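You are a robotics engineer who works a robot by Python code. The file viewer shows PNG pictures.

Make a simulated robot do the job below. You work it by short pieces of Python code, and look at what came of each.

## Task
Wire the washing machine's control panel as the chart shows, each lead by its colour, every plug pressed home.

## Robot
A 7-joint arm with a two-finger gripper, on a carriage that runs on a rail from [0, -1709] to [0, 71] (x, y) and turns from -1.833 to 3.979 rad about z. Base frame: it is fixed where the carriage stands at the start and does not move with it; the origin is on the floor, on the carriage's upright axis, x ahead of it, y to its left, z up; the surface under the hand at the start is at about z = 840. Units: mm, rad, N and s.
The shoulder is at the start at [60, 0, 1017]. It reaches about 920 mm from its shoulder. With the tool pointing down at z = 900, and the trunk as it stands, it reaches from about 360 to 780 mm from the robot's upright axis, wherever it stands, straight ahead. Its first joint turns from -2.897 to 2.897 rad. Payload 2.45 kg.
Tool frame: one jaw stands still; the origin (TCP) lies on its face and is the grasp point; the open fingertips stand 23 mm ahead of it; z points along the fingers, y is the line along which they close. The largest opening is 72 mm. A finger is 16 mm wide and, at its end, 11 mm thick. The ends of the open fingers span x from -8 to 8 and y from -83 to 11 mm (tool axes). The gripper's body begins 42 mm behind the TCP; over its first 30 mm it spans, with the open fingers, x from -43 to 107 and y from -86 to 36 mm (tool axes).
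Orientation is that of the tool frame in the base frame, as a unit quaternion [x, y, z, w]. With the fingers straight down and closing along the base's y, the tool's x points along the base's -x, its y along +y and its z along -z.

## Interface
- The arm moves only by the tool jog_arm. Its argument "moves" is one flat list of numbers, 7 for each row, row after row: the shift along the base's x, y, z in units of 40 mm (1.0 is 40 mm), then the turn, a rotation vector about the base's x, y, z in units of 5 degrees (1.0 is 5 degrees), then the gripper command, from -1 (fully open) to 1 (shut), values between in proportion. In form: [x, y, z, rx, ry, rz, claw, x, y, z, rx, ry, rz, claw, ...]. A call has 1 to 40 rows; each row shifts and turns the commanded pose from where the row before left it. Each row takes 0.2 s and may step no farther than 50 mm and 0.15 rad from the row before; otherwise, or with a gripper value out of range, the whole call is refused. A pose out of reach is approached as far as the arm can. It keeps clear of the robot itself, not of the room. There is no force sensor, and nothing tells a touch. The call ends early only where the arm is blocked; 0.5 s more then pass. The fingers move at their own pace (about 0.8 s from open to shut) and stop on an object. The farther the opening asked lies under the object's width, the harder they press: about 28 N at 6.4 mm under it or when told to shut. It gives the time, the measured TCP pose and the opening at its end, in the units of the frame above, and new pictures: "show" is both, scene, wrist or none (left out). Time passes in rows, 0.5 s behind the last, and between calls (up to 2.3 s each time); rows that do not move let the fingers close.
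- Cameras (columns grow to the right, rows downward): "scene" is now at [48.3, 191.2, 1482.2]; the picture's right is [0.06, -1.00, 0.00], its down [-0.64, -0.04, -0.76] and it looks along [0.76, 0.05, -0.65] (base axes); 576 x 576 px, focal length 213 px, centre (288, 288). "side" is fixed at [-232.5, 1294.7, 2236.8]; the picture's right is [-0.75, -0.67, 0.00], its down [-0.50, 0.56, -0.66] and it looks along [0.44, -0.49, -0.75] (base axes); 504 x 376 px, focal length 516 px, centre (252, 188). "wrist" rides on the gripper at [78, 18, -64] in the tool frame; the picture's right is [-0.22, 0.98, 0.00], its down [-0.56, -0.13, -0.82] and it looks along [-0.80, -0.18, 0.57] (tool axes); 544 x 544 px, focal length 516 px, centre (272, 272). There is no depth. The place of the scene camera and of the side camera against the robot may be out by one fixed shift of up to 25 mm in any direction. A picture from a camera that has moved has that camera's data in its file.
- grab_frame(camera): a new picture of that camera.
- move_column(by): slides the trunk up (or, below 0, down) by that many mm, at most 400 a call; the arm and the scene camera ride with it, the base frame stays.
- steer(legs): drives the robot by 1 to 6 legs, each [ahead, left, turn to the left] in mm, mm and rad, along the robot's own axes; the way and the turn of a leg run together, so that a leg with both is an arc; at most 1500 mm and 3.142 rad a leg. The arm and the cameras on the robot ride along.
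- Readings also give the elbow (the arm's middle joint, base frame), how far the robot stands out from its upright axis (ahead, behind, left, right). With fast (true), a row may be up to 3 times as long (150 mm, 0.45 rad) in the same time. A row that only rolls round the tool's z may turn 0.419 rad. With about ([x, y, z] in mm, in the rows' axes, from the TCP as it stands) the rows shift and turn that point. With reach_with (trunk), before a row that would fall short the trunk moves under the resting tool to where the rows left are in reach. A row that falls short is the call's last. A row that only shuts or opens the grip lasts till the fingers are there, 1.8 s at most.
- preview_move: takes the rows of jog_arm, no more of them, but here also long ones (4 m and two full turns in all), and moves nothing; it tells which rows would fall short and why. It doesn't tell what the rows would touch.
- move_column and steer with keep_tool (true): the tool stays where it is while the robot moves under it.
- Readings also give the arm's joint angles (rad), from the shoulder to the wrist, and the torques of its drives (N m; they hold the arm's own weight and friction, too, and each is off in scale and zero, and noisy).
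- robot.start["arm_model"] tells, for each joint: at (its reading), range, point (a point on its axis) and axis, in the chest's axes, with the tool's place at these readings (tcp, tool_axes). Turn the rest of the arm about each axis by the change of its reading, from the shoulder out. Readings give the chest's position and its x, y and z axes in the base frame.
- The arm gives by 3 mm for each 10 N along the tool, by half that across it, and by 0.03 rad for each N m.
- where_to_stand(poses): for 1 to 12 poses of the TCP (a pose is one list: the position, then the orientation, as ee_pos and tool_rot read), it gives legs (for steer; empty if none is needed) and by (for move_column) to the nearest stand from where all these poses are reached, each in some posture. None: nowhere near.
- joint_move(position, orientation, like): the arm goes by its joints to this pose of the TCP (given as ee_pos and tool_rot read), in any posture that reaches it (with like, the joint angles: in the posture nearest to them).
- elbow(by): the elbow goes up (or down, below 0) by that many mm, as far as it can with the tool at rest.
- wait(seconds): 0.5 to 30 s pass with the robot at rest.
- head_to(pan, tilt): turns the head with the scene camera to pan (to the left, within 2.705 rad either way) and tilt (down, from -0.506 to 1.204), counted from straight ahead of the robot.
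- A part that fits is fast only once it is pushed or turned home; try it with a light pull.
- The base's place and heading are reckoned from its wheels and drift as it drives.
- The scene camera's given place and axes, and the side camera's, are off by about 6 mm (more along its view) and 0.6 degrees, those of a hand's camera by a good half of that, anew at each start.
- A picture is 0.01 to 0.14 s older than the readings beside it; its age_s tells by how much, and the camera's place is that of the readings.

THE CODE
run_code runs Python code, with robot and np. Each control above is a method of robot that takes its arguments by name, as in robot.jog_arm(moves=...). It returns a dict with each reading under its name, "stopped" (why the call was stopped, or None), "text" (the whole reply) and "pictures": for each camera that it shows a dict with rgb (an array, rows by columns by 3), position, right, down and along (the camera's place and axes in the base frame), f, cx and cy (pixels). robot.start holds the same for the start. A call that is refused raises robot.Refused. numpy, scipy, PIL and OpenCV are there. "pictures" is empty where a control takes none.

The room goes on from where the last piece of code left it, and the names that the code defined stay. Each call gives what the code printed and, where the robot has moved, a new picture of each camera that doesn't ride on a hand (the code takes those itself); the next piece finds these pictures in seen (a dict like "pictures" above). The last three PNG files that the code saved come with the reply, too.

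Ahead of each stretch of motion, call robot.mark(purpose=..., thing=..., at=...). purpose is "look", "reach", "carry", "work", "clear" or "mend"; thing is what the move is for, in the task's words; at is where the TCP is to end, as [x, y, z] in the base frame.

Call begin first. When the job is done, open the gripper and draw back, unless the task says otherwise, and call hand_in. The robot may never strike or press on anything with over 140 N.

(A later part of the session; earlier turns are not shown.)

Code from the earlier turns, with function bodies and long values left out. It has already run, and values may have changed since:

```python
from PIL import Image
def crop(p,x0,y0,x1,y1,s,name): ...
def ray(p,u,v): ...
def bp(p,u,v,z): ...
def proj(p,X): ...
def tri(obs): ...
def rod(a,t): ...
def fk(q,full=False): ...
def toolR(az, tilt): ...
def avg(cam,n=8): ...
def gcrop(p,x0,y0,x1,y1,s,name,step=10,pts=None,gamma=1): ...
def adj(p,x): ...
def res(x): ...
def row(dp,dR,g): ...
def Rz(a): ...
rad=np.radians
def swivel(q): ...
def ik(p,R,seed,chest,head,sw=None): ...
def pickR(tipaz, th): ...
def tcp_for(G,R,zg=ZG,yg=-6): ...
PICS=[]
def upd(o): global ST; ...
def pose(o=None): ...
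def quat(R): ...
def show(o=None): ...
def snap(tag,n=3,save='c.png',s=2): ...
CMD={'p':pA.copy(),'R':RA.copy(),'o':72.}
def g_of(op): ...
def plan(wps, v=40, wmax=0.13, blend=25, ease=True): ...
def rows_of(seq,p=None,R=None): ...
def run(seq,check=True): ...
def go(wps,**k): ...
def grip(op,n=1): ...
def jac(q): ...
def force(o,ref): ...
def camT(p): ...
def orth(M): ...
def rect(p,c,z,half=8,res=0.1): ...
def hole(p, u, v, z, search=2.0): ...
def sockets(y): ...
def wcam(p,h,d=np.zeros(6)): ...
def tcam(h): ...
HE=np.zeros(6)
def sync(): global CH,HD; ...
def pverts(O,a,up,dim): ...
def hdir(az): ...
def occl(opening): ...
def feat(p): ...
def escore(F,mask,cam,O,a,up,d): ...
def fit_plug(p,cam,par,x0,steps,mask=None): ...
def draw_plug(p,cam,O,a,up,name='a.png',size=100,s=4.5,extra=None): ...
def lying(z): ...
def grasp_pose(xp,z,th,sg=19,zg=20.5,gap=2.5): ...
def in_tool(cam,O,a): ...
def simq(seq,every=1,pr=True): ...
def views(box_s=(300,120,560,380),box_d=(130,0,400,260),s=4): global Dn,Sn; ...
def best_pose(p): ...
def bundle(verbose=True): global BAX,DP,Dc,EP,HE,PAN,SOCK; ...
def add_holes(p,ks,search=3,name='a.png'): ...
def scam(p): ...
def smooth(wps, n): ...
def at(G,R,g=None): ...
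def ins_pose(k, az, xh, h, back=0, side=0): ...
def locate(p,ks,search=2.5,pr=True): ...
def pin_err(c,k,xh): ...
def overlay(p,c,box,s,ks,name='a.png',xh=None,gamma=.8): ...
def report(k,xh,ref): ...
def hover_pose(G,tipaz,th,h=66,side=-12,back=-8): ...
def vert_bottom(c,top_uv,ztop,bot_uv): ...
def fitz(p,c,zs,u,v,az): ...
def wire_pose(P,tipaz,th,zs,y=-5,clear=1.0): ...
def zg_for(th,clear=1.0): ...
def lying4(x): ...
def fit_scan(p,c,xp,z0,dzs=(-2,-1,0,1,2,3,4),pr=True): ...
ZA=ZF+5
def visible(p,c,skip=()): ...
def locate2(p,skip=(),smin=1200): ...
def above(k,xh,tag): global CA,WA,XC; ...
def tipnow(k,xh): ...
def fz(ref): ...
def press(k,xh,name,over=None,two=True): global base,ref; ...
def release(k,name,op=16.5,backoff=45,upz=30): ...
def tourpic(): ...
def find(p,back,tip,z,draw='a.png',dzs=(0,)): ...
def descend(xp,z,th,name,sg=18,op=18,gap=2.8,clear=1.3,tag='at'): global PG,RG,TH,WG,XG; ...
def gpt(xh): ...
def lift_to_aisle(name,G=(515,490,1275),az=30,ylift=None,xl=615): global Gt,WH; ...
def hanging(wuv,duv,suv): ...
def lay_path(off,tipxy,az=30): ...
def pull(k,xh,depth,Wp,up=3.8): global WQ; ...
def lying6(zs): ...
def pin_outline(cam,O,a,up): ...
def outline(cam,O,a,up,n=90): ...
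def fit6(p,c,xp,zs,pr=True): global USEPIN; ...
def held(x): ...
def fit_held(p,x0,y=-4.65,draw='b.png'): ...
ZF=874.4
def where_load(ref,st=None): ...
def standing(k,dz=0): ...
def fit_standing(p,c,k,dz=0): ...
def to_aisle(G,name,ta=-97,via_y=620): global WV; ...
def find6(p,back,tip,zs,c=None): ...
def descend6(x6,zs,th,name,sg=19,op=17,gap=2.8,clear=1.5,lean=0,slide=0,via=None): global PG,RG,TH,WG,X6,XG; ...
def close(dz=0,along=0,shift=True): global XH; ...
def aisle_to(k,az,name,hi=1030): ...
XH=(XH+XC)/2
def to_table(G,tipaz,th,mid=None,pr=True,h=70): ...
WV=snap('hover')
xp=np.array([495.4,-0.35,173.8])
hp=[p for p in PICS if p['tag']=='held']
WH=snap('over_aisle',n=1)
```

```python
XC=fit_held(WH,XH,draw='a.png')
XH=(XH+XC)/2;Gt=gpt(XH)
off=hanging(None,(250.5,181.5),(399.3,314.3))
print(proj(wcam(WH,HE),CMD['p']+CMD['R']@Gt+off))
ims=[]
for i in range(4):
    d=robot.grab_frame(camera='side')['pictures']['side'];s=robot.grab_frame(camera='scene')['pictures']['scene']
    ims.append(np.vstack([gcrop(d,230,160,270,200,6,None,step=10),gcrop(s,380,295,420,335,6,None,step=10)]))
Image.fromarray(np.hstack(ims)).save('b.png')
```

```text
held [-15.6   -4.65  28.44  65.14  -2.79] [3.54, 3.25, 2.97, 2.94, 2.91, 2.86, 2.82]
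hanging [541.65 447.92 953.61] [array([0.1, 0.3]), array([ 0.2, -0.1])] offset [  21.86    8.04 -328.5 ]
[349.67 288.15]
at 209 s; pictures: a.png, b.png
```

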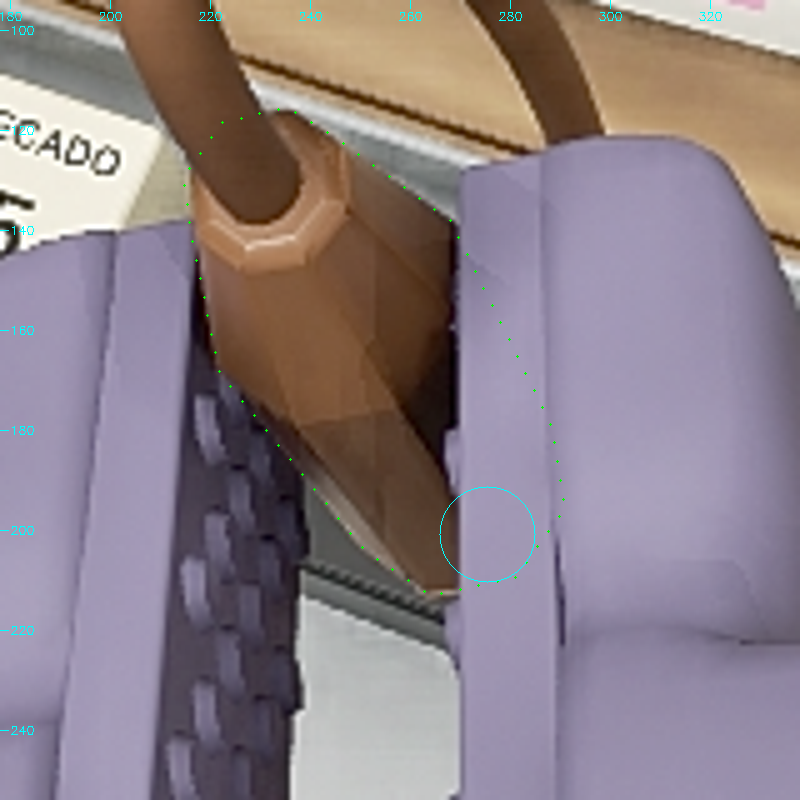

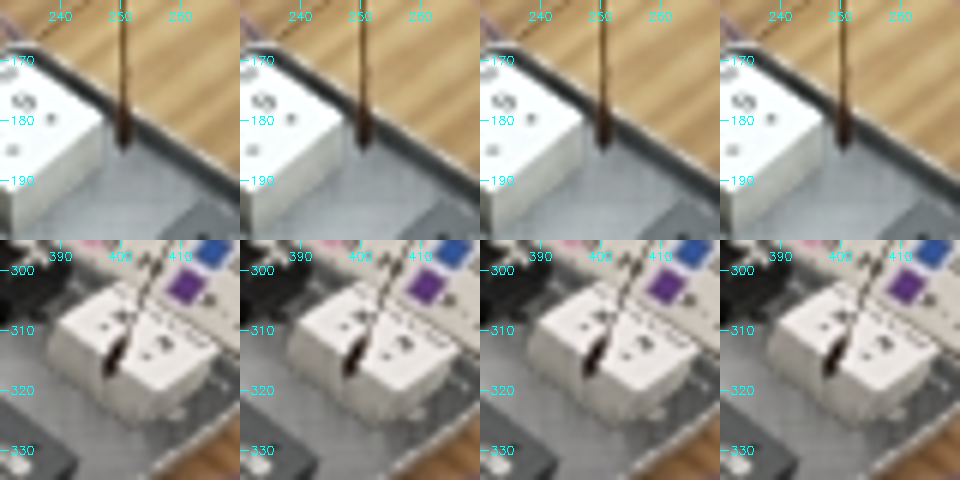

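```python
XH=XC.copy();Gt=gpt(XH)
wp,R1,(x,y,zt)=lay_path(off,(555,432));print(x,y,zt)
pI,RI=ins_pose(4,32,XH,7)
wp+=[(at([545,560,1158],R1),R1,0,36),(at([556,640,1108],R1),R1,0,36),(at([592,696,1045],RI),RI,0,36),(pI+[0,0,35],RI,0,30),(pI,RI,0,12)]
seq=plan(wp);qs=np.array(simq(seq,4))
robot.mark(purpose='carry',thing='brown plug to socket 4',at=[float(v) for v in pI])
run(seq);above(4,XH,'above4');views(box_s=(320,230,440,350),box_d=(130,160,300,300),s=5)
```

```text
533.1397112922408 423.9623817500742 1226.8975095481599
0 [ 507.09  423.35 1284.91] [ 1.35  0.95  1.84  1.96  1.5  -1.33  1.75] 0.0 0.01 
4 [ 518.8   411.41 1238.69] [ 1.37  1.    1.77  2.02  1.4  -1.29  1.8 ] 0.0 0.03 
8 [ 524.31  475.23 1187.03] [ 1.17  1.08  1.63  1.97  1.28 -1.37  1.92] 0.0 0.08 
12 [ 538.19  601.16 1132.66] [ 0.82  1.19  1.45  1.67  1.18 -1.38  1.94] 0.0 0.08 
16 [ 579.98  683.55 1039.3 ] [ 0.6   1.36  1.29  1.31  0.98 -1.15  1.84] 0.0 0.07 
20 [585.34 688.46 967.66] [ 0.58  1.46  1.23  1.26  0.85 -1.1   1.92] 0.0 0.02 
21 [585.34 688.46 961.86] [ 0.57  1.47  1.23  1.26  0.84 -1.1   1.92] 0.0 0.01 
t 214.3 pos [585.8, 688.2, 961.1] err [ 0.46 -0.26 -0.76] [0.   0.05 0.11] open 8.9 q [ 0.6   1.54  1.35  1.26  0.8  -1.15  1.84] sw 78 chestz 1097.3 
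 hole 5 [ 0.05 -0.36] 8746 
held [-13.64  -4.65  28.55  62.03   7.62] [3.76, 3.76, 3.76, 3.74, 3.6, 3.6, 3.27]
pin err (array([1.74, 1.51, 8.01]), array([2.55, 1.69])) with earlier fit [0.5  0.74 6.25]
at 216 s; pictures: scene, side, c.png, a.png, b.png
```

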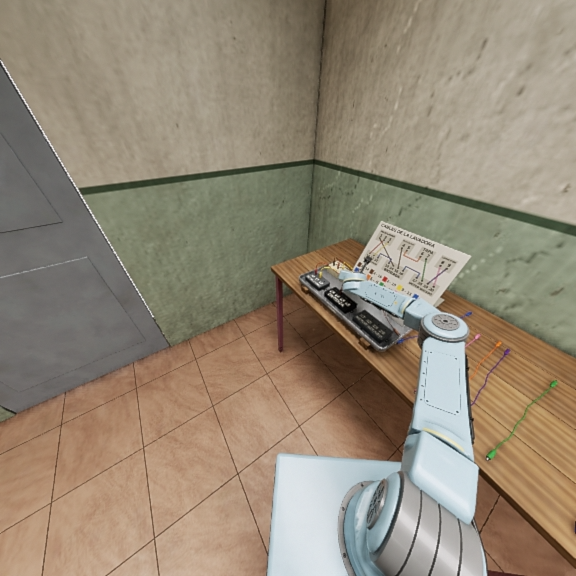

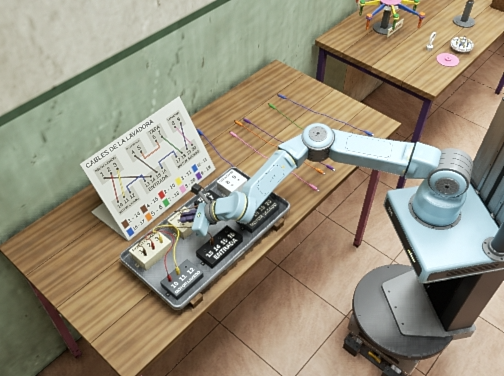

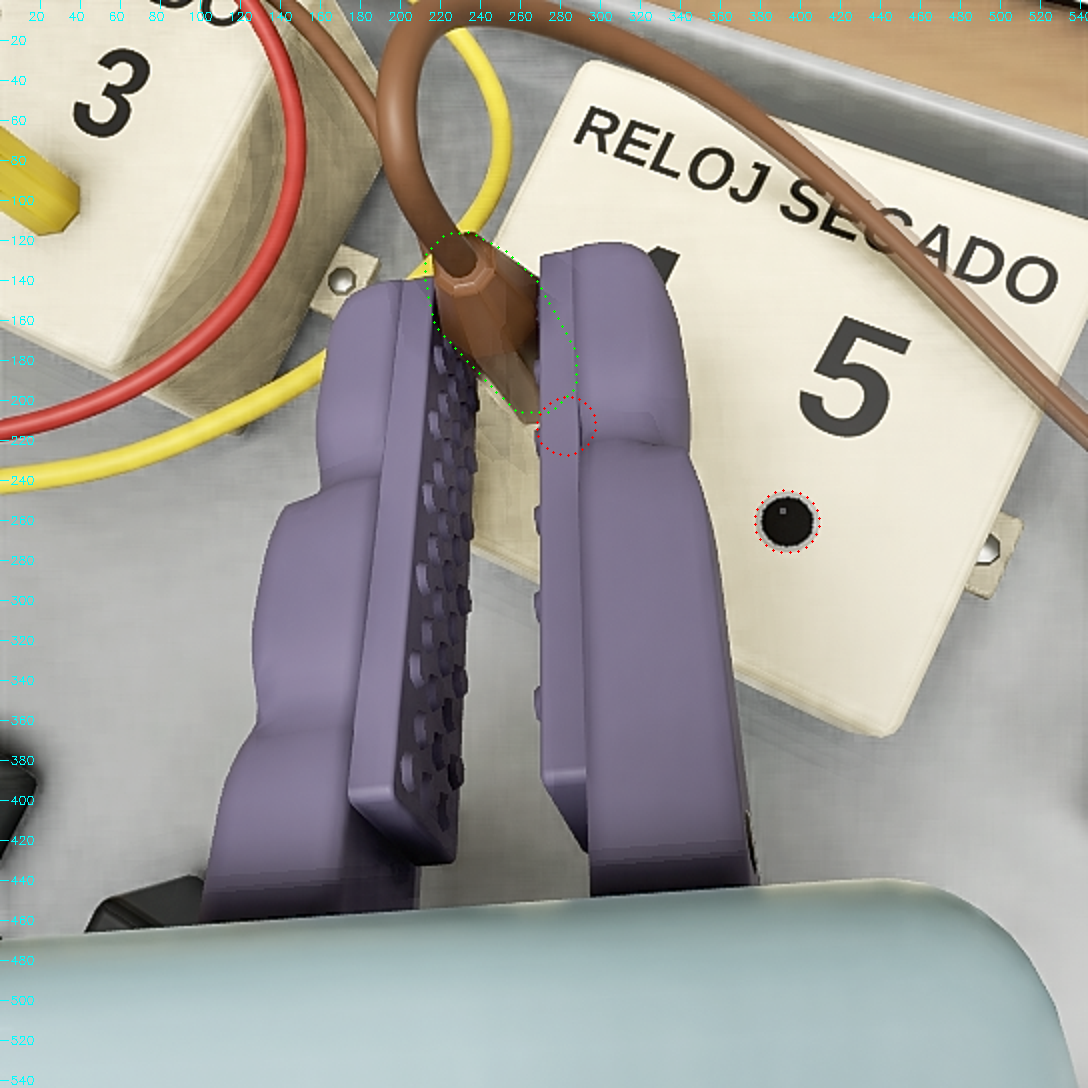

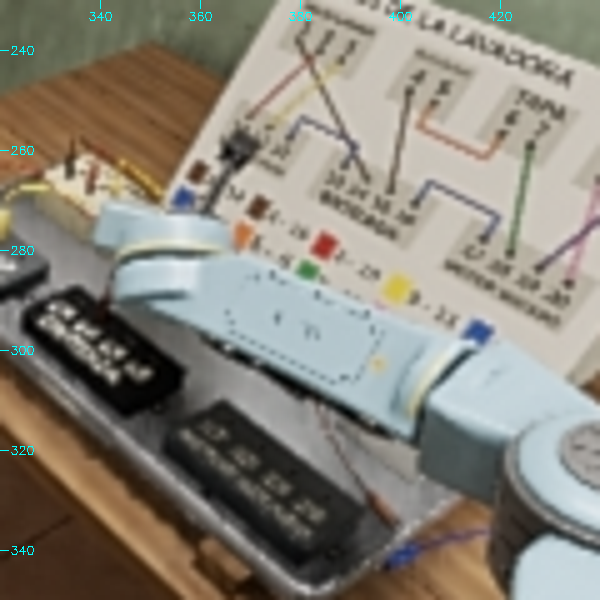

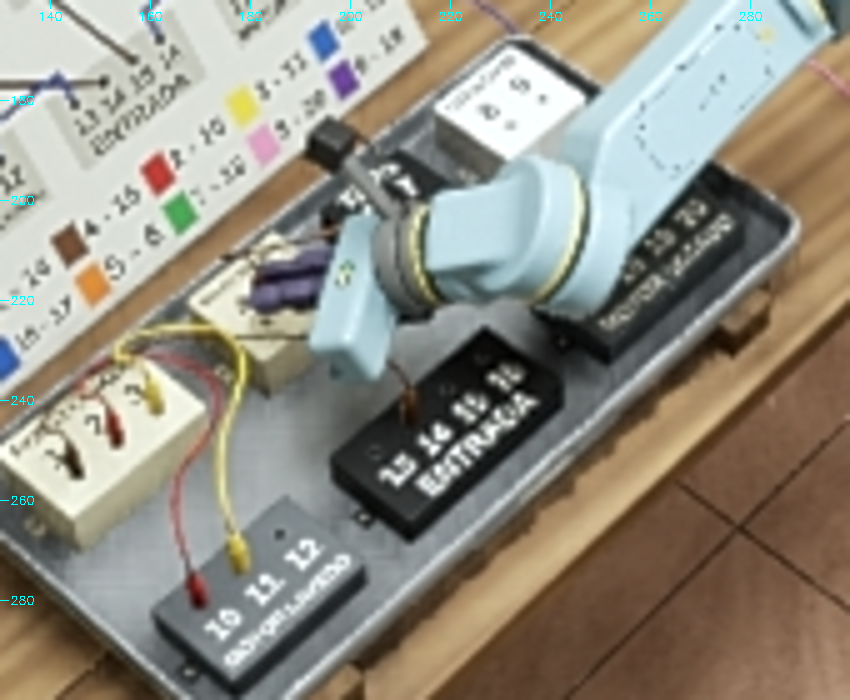

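```python
Image.fromarray(np.hstack([overlay(p,CA,(190,90,320,240),4,[4],None,xh=XH) for p in (WH,WA)])).save('a.png')
ok=press(4,XH,'brown',two=True)
```

```text
t 217.1 pos [584.3, 688.1, 949.6] err [-0.54  0.38  0.99] [ 0.29 -0.04  0.15] open 8.9 q [ 0.59  1.56  1.34  1.26  0.77 -1.15  1.86] sw 78 chestz 1097.4 
   tip [-1.05 -0.14 -5.18] Fz -6.4
t 218.1 pos [583.9, 689.1, 944.2] err [-0.94  1.38  8.15] [ 0.65 -0.73  0.09] open 8.9 q [ 0.59  1.57  1.33  1.25  0.74 -1.15  1.88] sw 78 chestz 1097.8 
   tip [ -1.01   1.07 -10.32] Fz -20.4
 hole 5 [-0.06  0.35] 11777 
   by camera [-0.17  0.1  -9.82]
t 218.8 pos [584.4, 689.6, 944.7] err [-0.44  1.88 -4.89] [-0.25  0.24  0.  ] open 8.9 q [ 0.59  1.56  1.33  1.25  0.78 -1.15  1.86] sw 78 chestz 1095.5 
 hole 5 [-0.68  0.66] 9865 
   pull Fz 7.9 tip [-0.19  0.12 -9.33] moved 0.48 lag 3.9
HOLDS
at 219 s; pictures: scene, side, a.png, b.png
```

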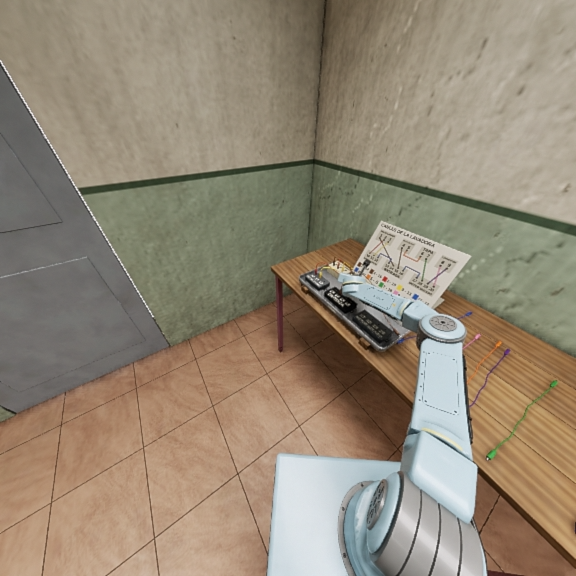

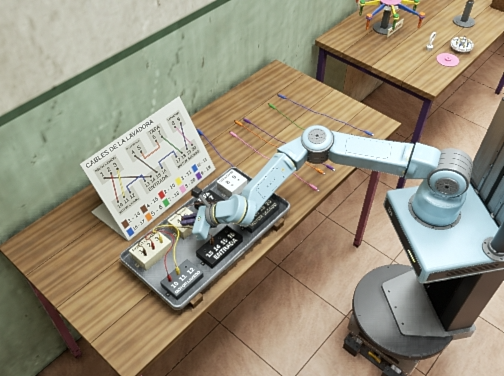

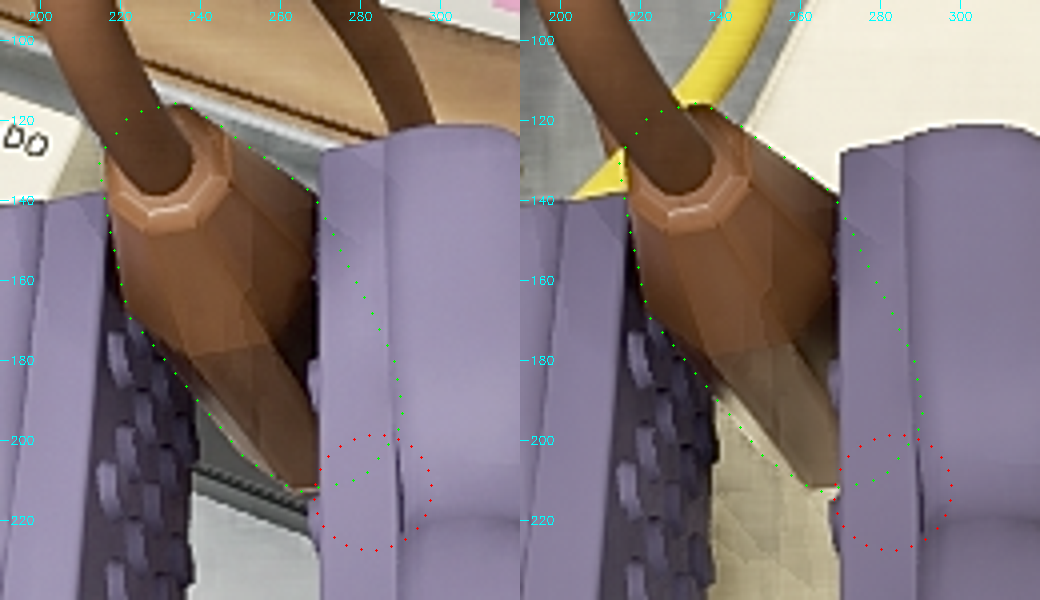

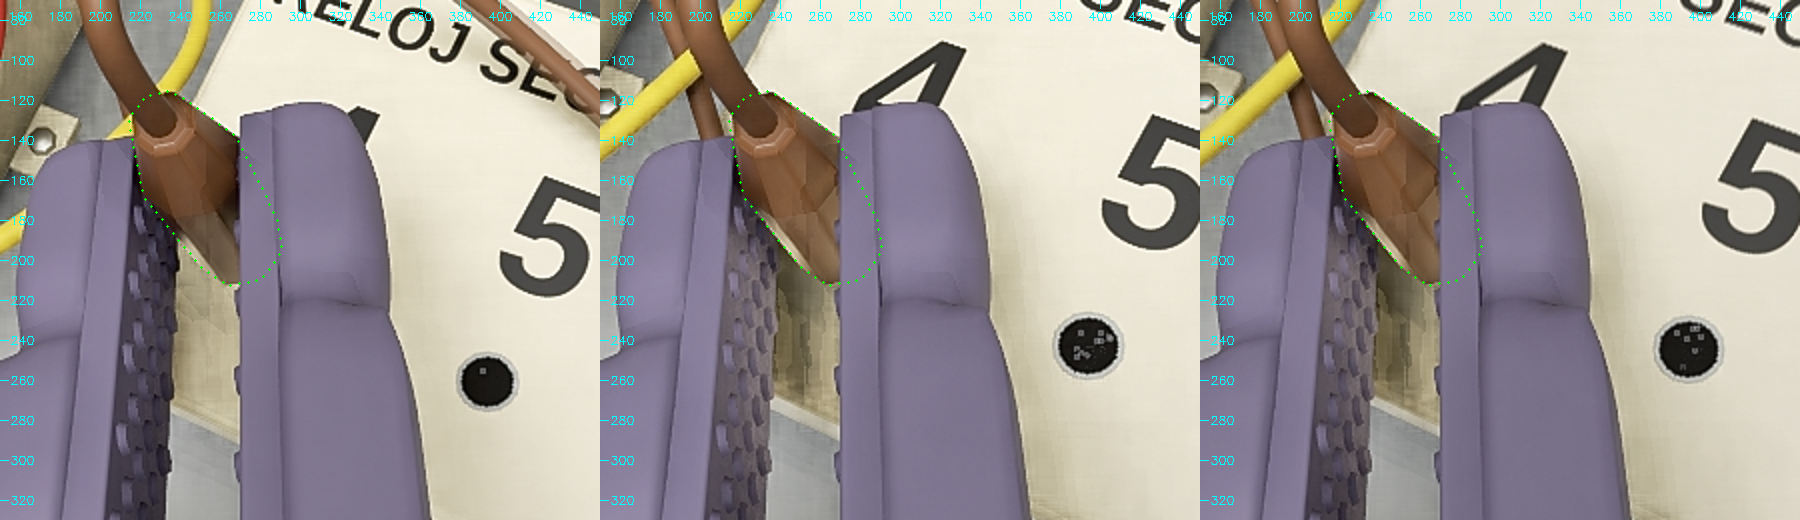

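```python
print(bp(scam(Sn),396,331.5,ZA), bp(scam(Sn),393,328.5,ZA), bp(scam(Sn),399,334.5,ZA))
release(4,'brown')
W=snap('rel4');views(box_s=(340,270,440,360),box_d=(160,160,300,270),s=6)
```

```text
[530.8  427.12 880.2 ] [533.85 443.03 880.2 ] [527.83 411.62 880.2 ]
t 220.6 pos [547.4, 662.8, 977.6] err [-0.87  1.47  0.31] [ 0.18 -0.    0.06] open 15.8 q [ 0.67  1.52  1.38  1.49  0.83 -1.33  1.96] sw 79 chestz 1098.4
at 221 s; pictures: scene, side, c.png, a.png, b.png
```

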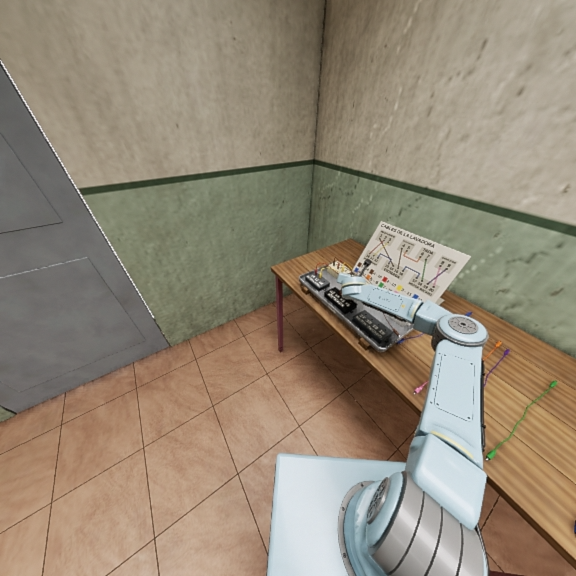

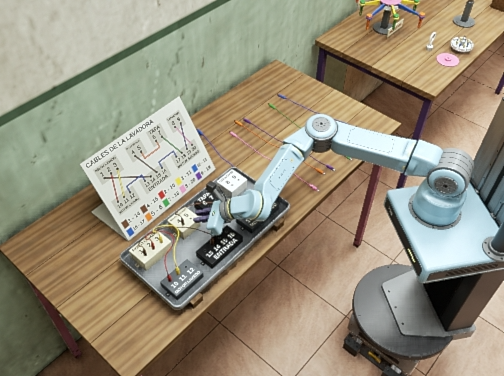

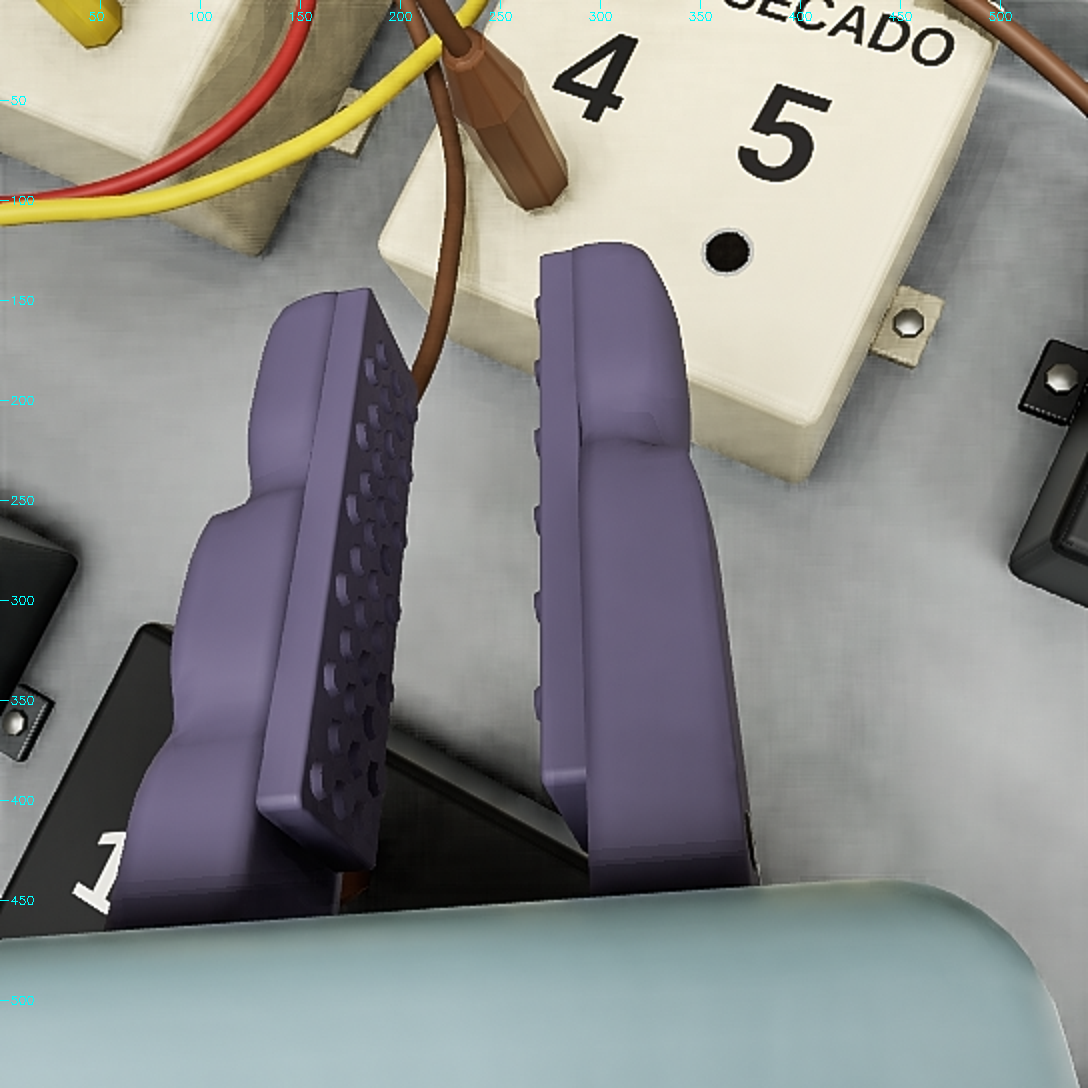

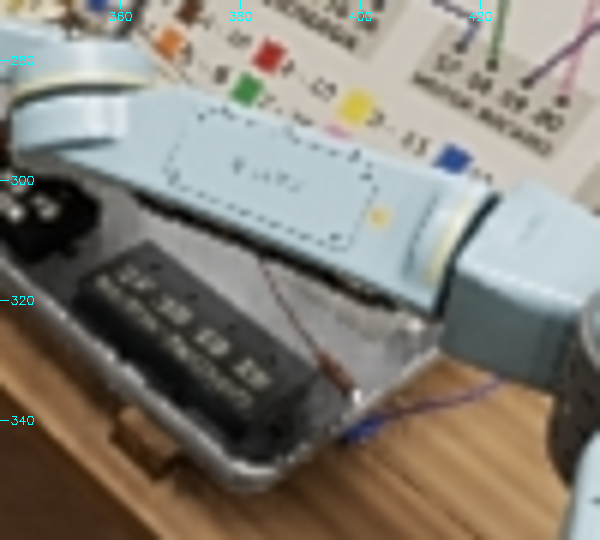

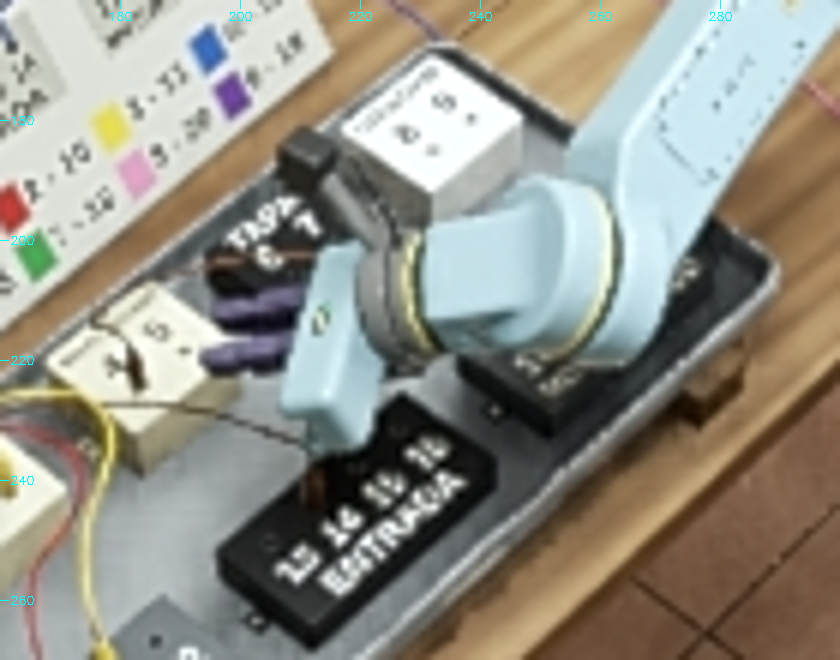

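```python
def to_aisle(G,name,ta=-97,via_y=620,h=76,th=77,dry=False,hi=1045):
    global WV
    ph,Rh=hover_pose([G[0],G[1],ZA],ta,th,h=h,back=-18)
    az0=np.degrees(np.arctan2(CMD['R'][1,2],CMD['R'][0,2]))
    seq=plan([(CMD['p']+[-10,-18,max(10,min(60,hi-15-CMD['p'][2]))],toolR(rad(az0+10),rad(54)),20),([540,via_y,hi],toolR(rad((az0+ta+180)/2+8),rad(20)),20),(ph+[0,3,25],Rh,20),(ph,Rh,20,20)],v=44,wmax=.145)
    qs=np.array(simq(seq,2,pr=dry));print(len(seq),'j5 max',qs[:,4].max().round(2),'j6',qs[:,5].min().round(2),qs[:,5].max().round(2))
    if dry: return seq
    assert qs[:,4].max()<2.87
    robot.mark(purpose='reach',thing=name,at=[float(v) for v in ph])
    run(seq);WV=snap('hover');views(box_s=(320,250,450,370),box_d=(150,140,310,290),s=5)
to_aisle((531,428),'brown lead, second plug',ta=-101,via_y=540,hi=1030)
```

```text
14 j5 max 2.5 j6 -2.15 -1.16
t 223.7 pos [548.8, 460.4, 948.8] err [-0.59  0.69 -1.4 ] [ 0.01 -0.17  0.23] open 20.1 q [ 0.79  1.33  1.24  1.2   2.52 -1.93  0.51] sw 67 chestz 1096.7
at 224 s; pictures: scene, side, c.png, a.png, b.png
```

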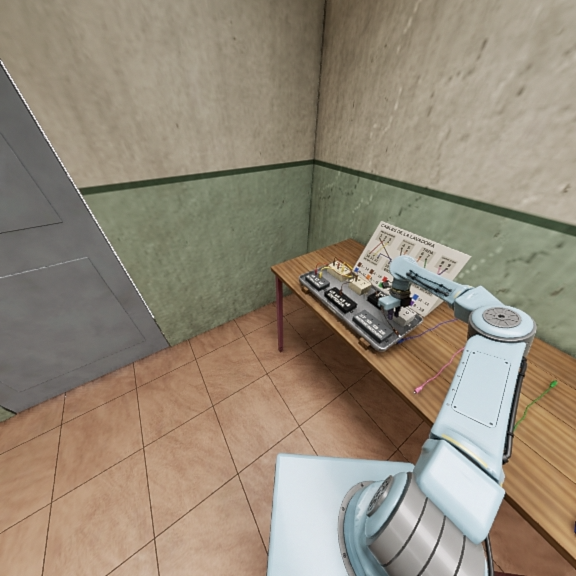

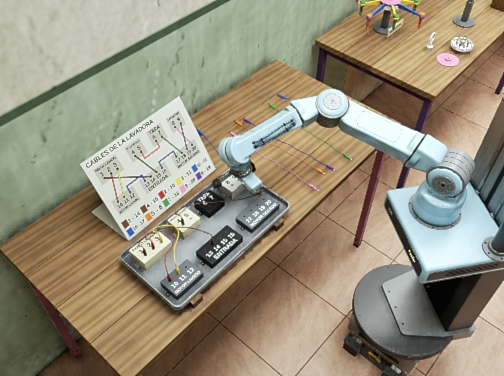

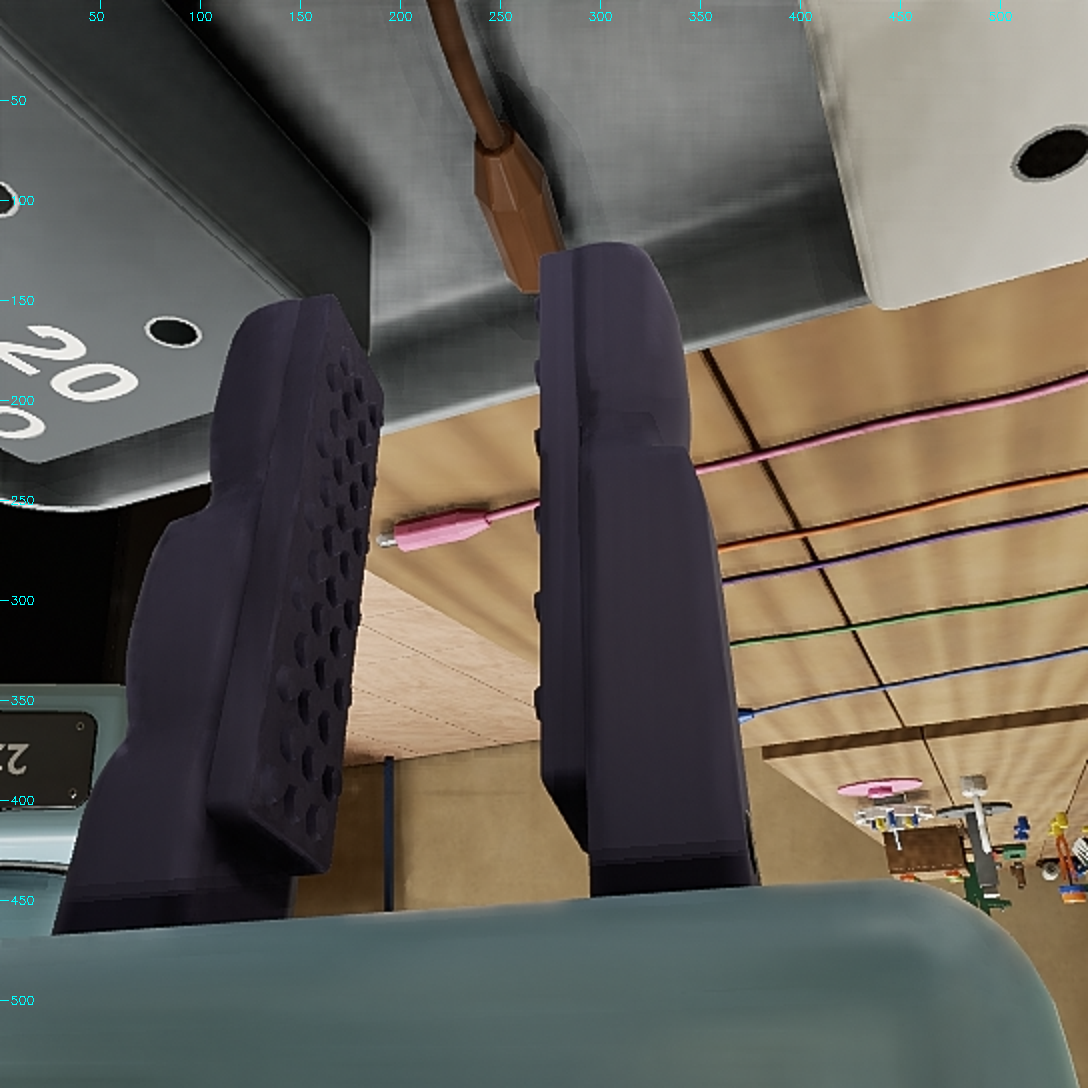

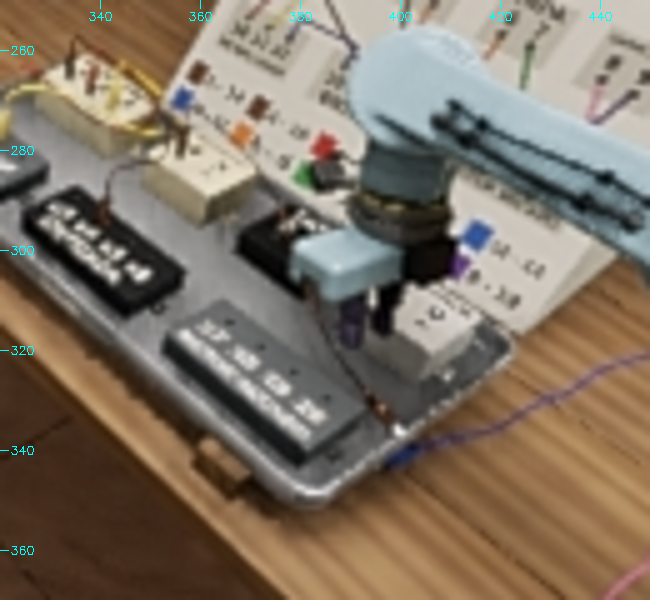

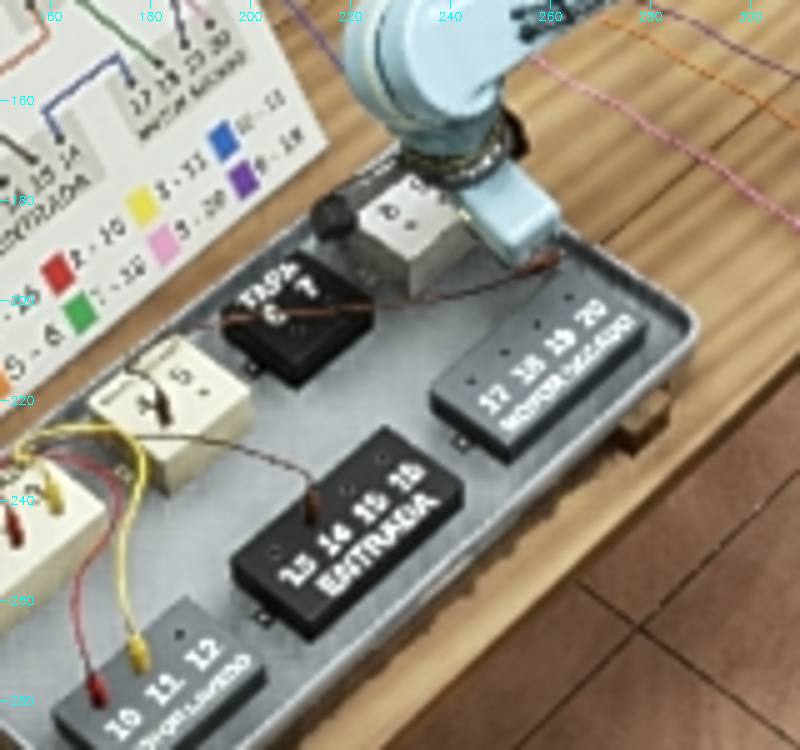

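```python
x6=find6(WV,(245,70),(270,148),ZF);print(x6)
```

```text
5.13 [ 528.21  405.16 -102.88    6.91   54.49]
   5.13 [ 528.2   405.03 -102.82    6.75    8.86]
   5.13 [ 528.19  405.09 -102.85    6.71    9.43]
G [532.42 423.55 881.92]
[ 528.21  405.16 -102.88    6.91   54.49]
at 224 s; pictures: a.png
```

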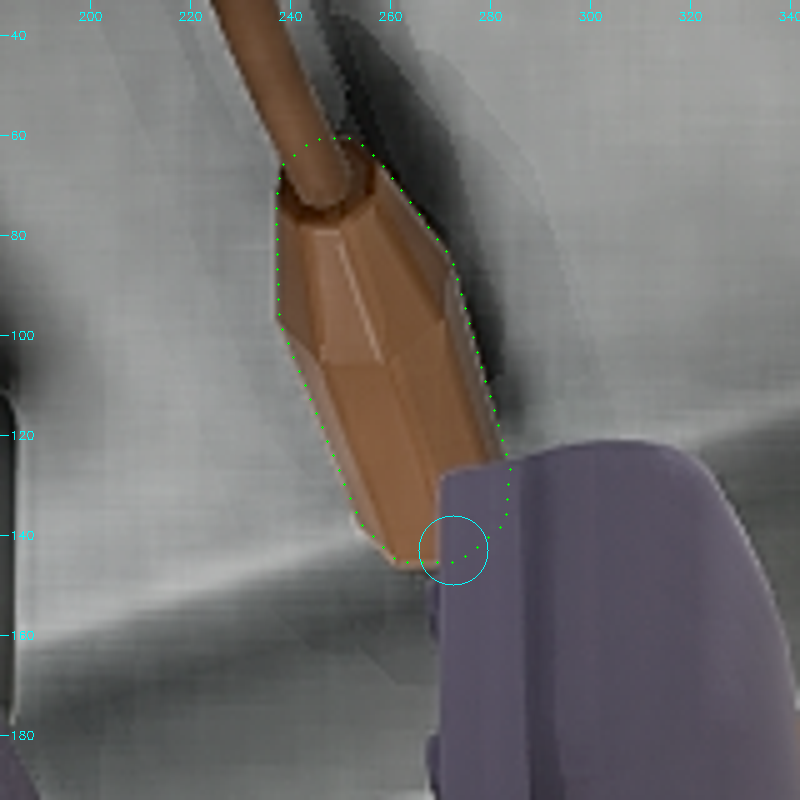

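```python
descend6(x6,ZF,71,'brown lead, second plug',sg=19,op=14.4,gap=2.2,lean=4,slide=0)
gcrop(WG,0,0,544,544,2,'c.png',step=50);
```

```text
t 225.3 pos [539.7, 426.0, 900.4] err [-1.6   0.05 -0.85] [0.07 0.14 0.2 ] open 13.9 q [ 0.89  1.41  1.25  1.31  2.46 -1.84  0.5 ] sw 70 chestz 1097.6 
plug [ 527.43  404.68 -102.48    5.29   10.21] in tool [-18.53  -6.04  24.97] [-0.95  0.    0.3 ] th 72.6 zg 19.17
at 225 s; pictures: scene, side, b.png, c.png
```

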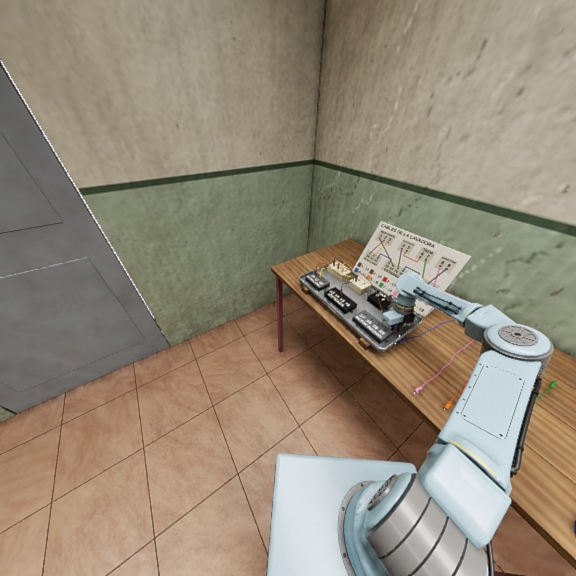

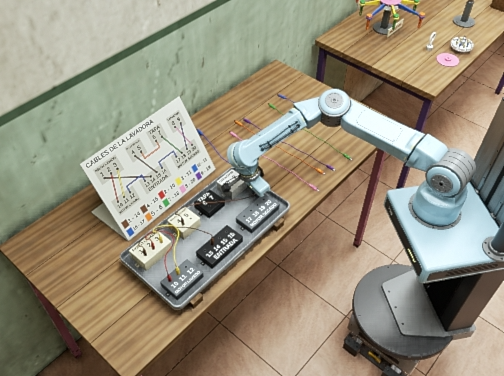

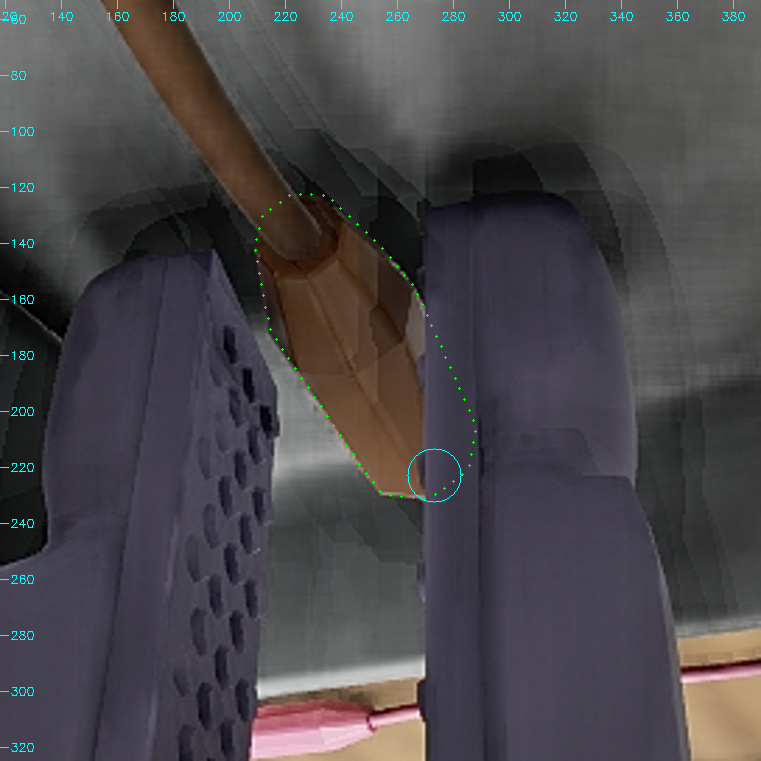

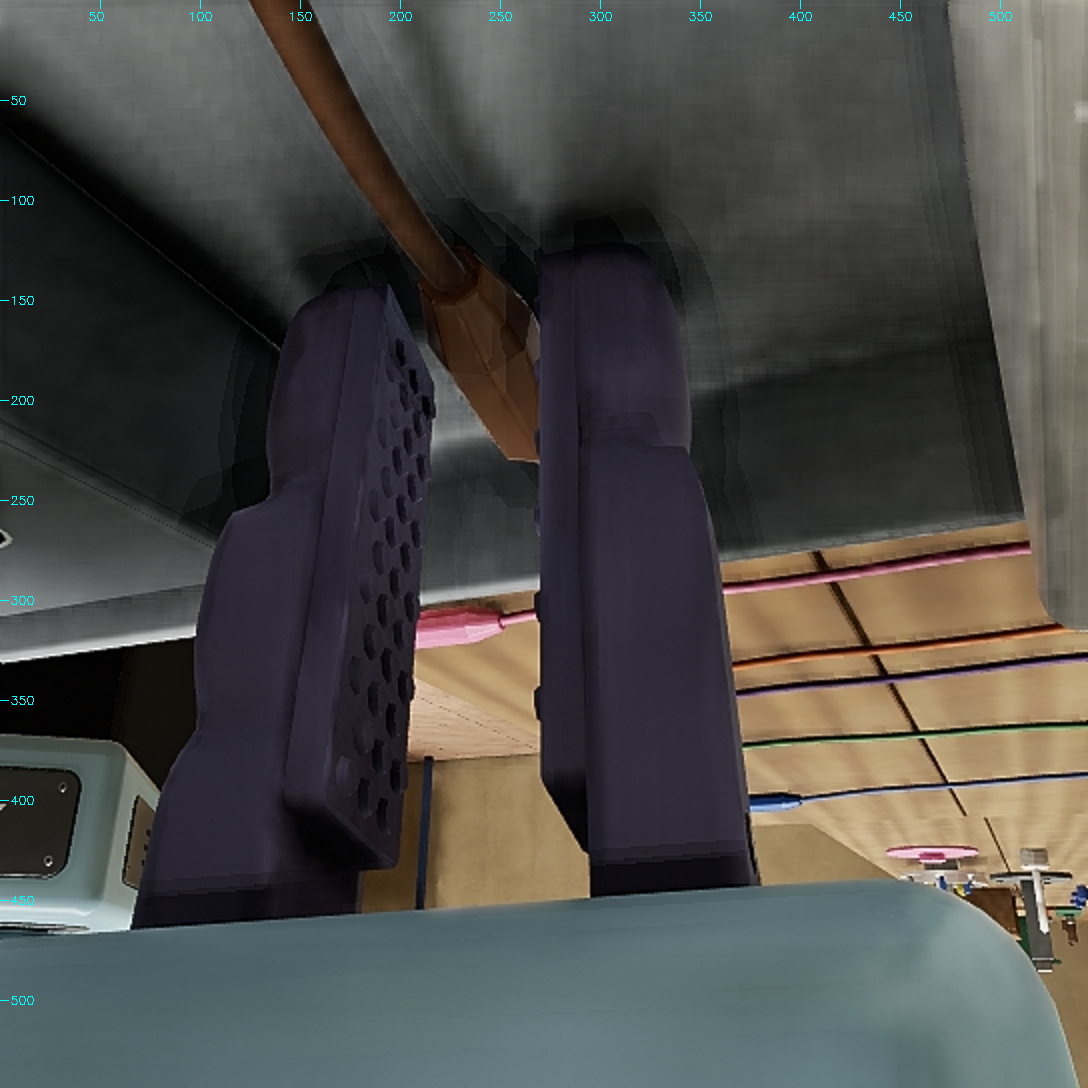

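```python
close(shift=False)
```

```text
t 226.2 pos [539.6, 426.0, 900.4] err [-1.7   0.05 -0.85] [0.07 0.14 0.2 ] open 9.1 q [ 0.89  1.41  1.25  1.31  2.46 -1.84  0.5 ] sw 70 chestz 1097.6 
held [-18.95  -4.65  25.37  72.23  16.11] [4.35, 4.35, 4.31, 4.29, 4.11, 3.84, 3.65]
zg 19.29 expected [-18.53  -6.04  24.97] 72.63022309427443
at 226 s; pictures: scene, side, a.png
```

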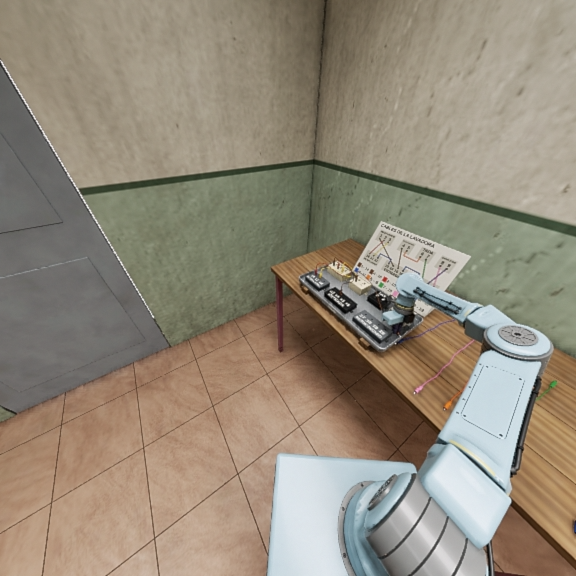

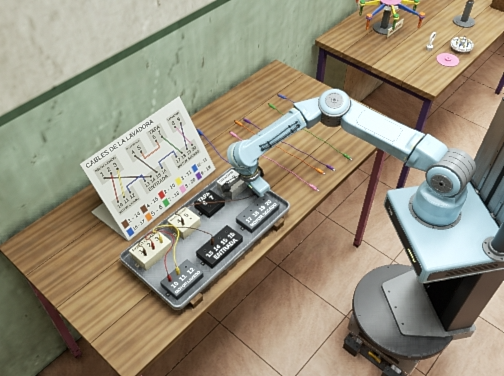

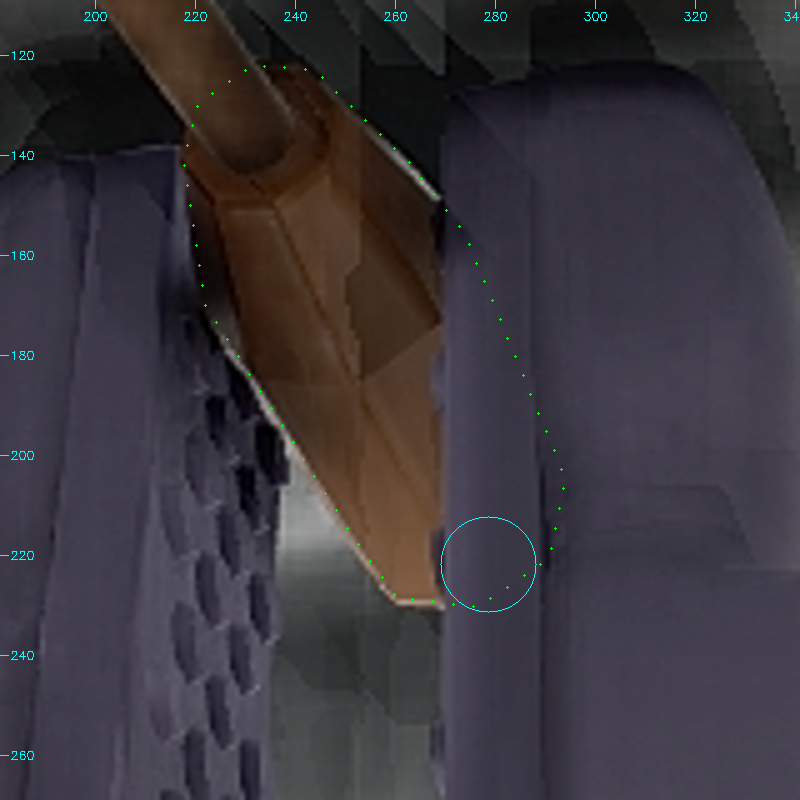

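```python
def aisle_to(k,az,name,hi=1030,dry=False,first=(2,4,45)):
    p0=CMD['p'].copy();R0_=CMD['R'].copy();pI,RI=ins_pose(k,az,XH,7);f=lambda t:p0[1]+(pI[1]-p0[1])*t
    az0=np.degrees(np.arctan2(R0_[1,0],R0_[0,0]))
    wp=[(p0+first,R0_,0,20),([535,f(.3),hi-20],toolR(rad(az0+(az-az0)*.35),rad(18)),0),([pI[0]+8,f(.88),hi-10],toolR(rad(az+6),rad(XH[3]-10)),0),(pI+[0,0,30],RI,0,30),(pI,RI,0,12)]
    seq=plan(wp,v=40,wmax=.14);qs=np.array(simq(seq,2,pr=dry));print(len(seq),'j5 max',qs[:,4].max().round(2),'j7 max',qs[:,6].max().round(2),'j6 max',qs[:,5].max().round(2))
    if dry: return seq
    assert qs[:,4].max()<2.87
    robot.mark(purpose='carry',thing=name,at=[float(v) for v in pI])
    run(seq);above(k,XH,f'above{k}');views(box_s=(320,230,440,350),box_d=(130,160,300,300),s=5)
aisle_to(15,27,'brown plug to socket 15',hi=1020)
```

```text
19 j5 max 2.54 j7 max 2.46 j6 max -1.13
t 230.5 pos [471.3, 643.4, 944.0] err [-0.56  0.69 -1.6 ] [-0.3   0.23  0.02] open 9.1 q [ 0.62  1.48  1.22  1.72  0.85 -1.72  2.43] sw 71 chestz 1090.8 
 hole 13 [0.18 0.45] 18676 
 hole 16 [ 0.3 -0. ] 18128 
held [-17.86  -4.65  24.08  72.71  13.7 ] [4.62, 4.61, 4.6, 4.6, 4.42, 4.39, 3.88]
pin err (array([-1.15, -0.11,  6.54]), array([-0.66, -0.5 ])) with earlier fit [-0.29  0.33  5.09]
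at 230 s; pictures: scene, side, c.png, a.png, b.png
```

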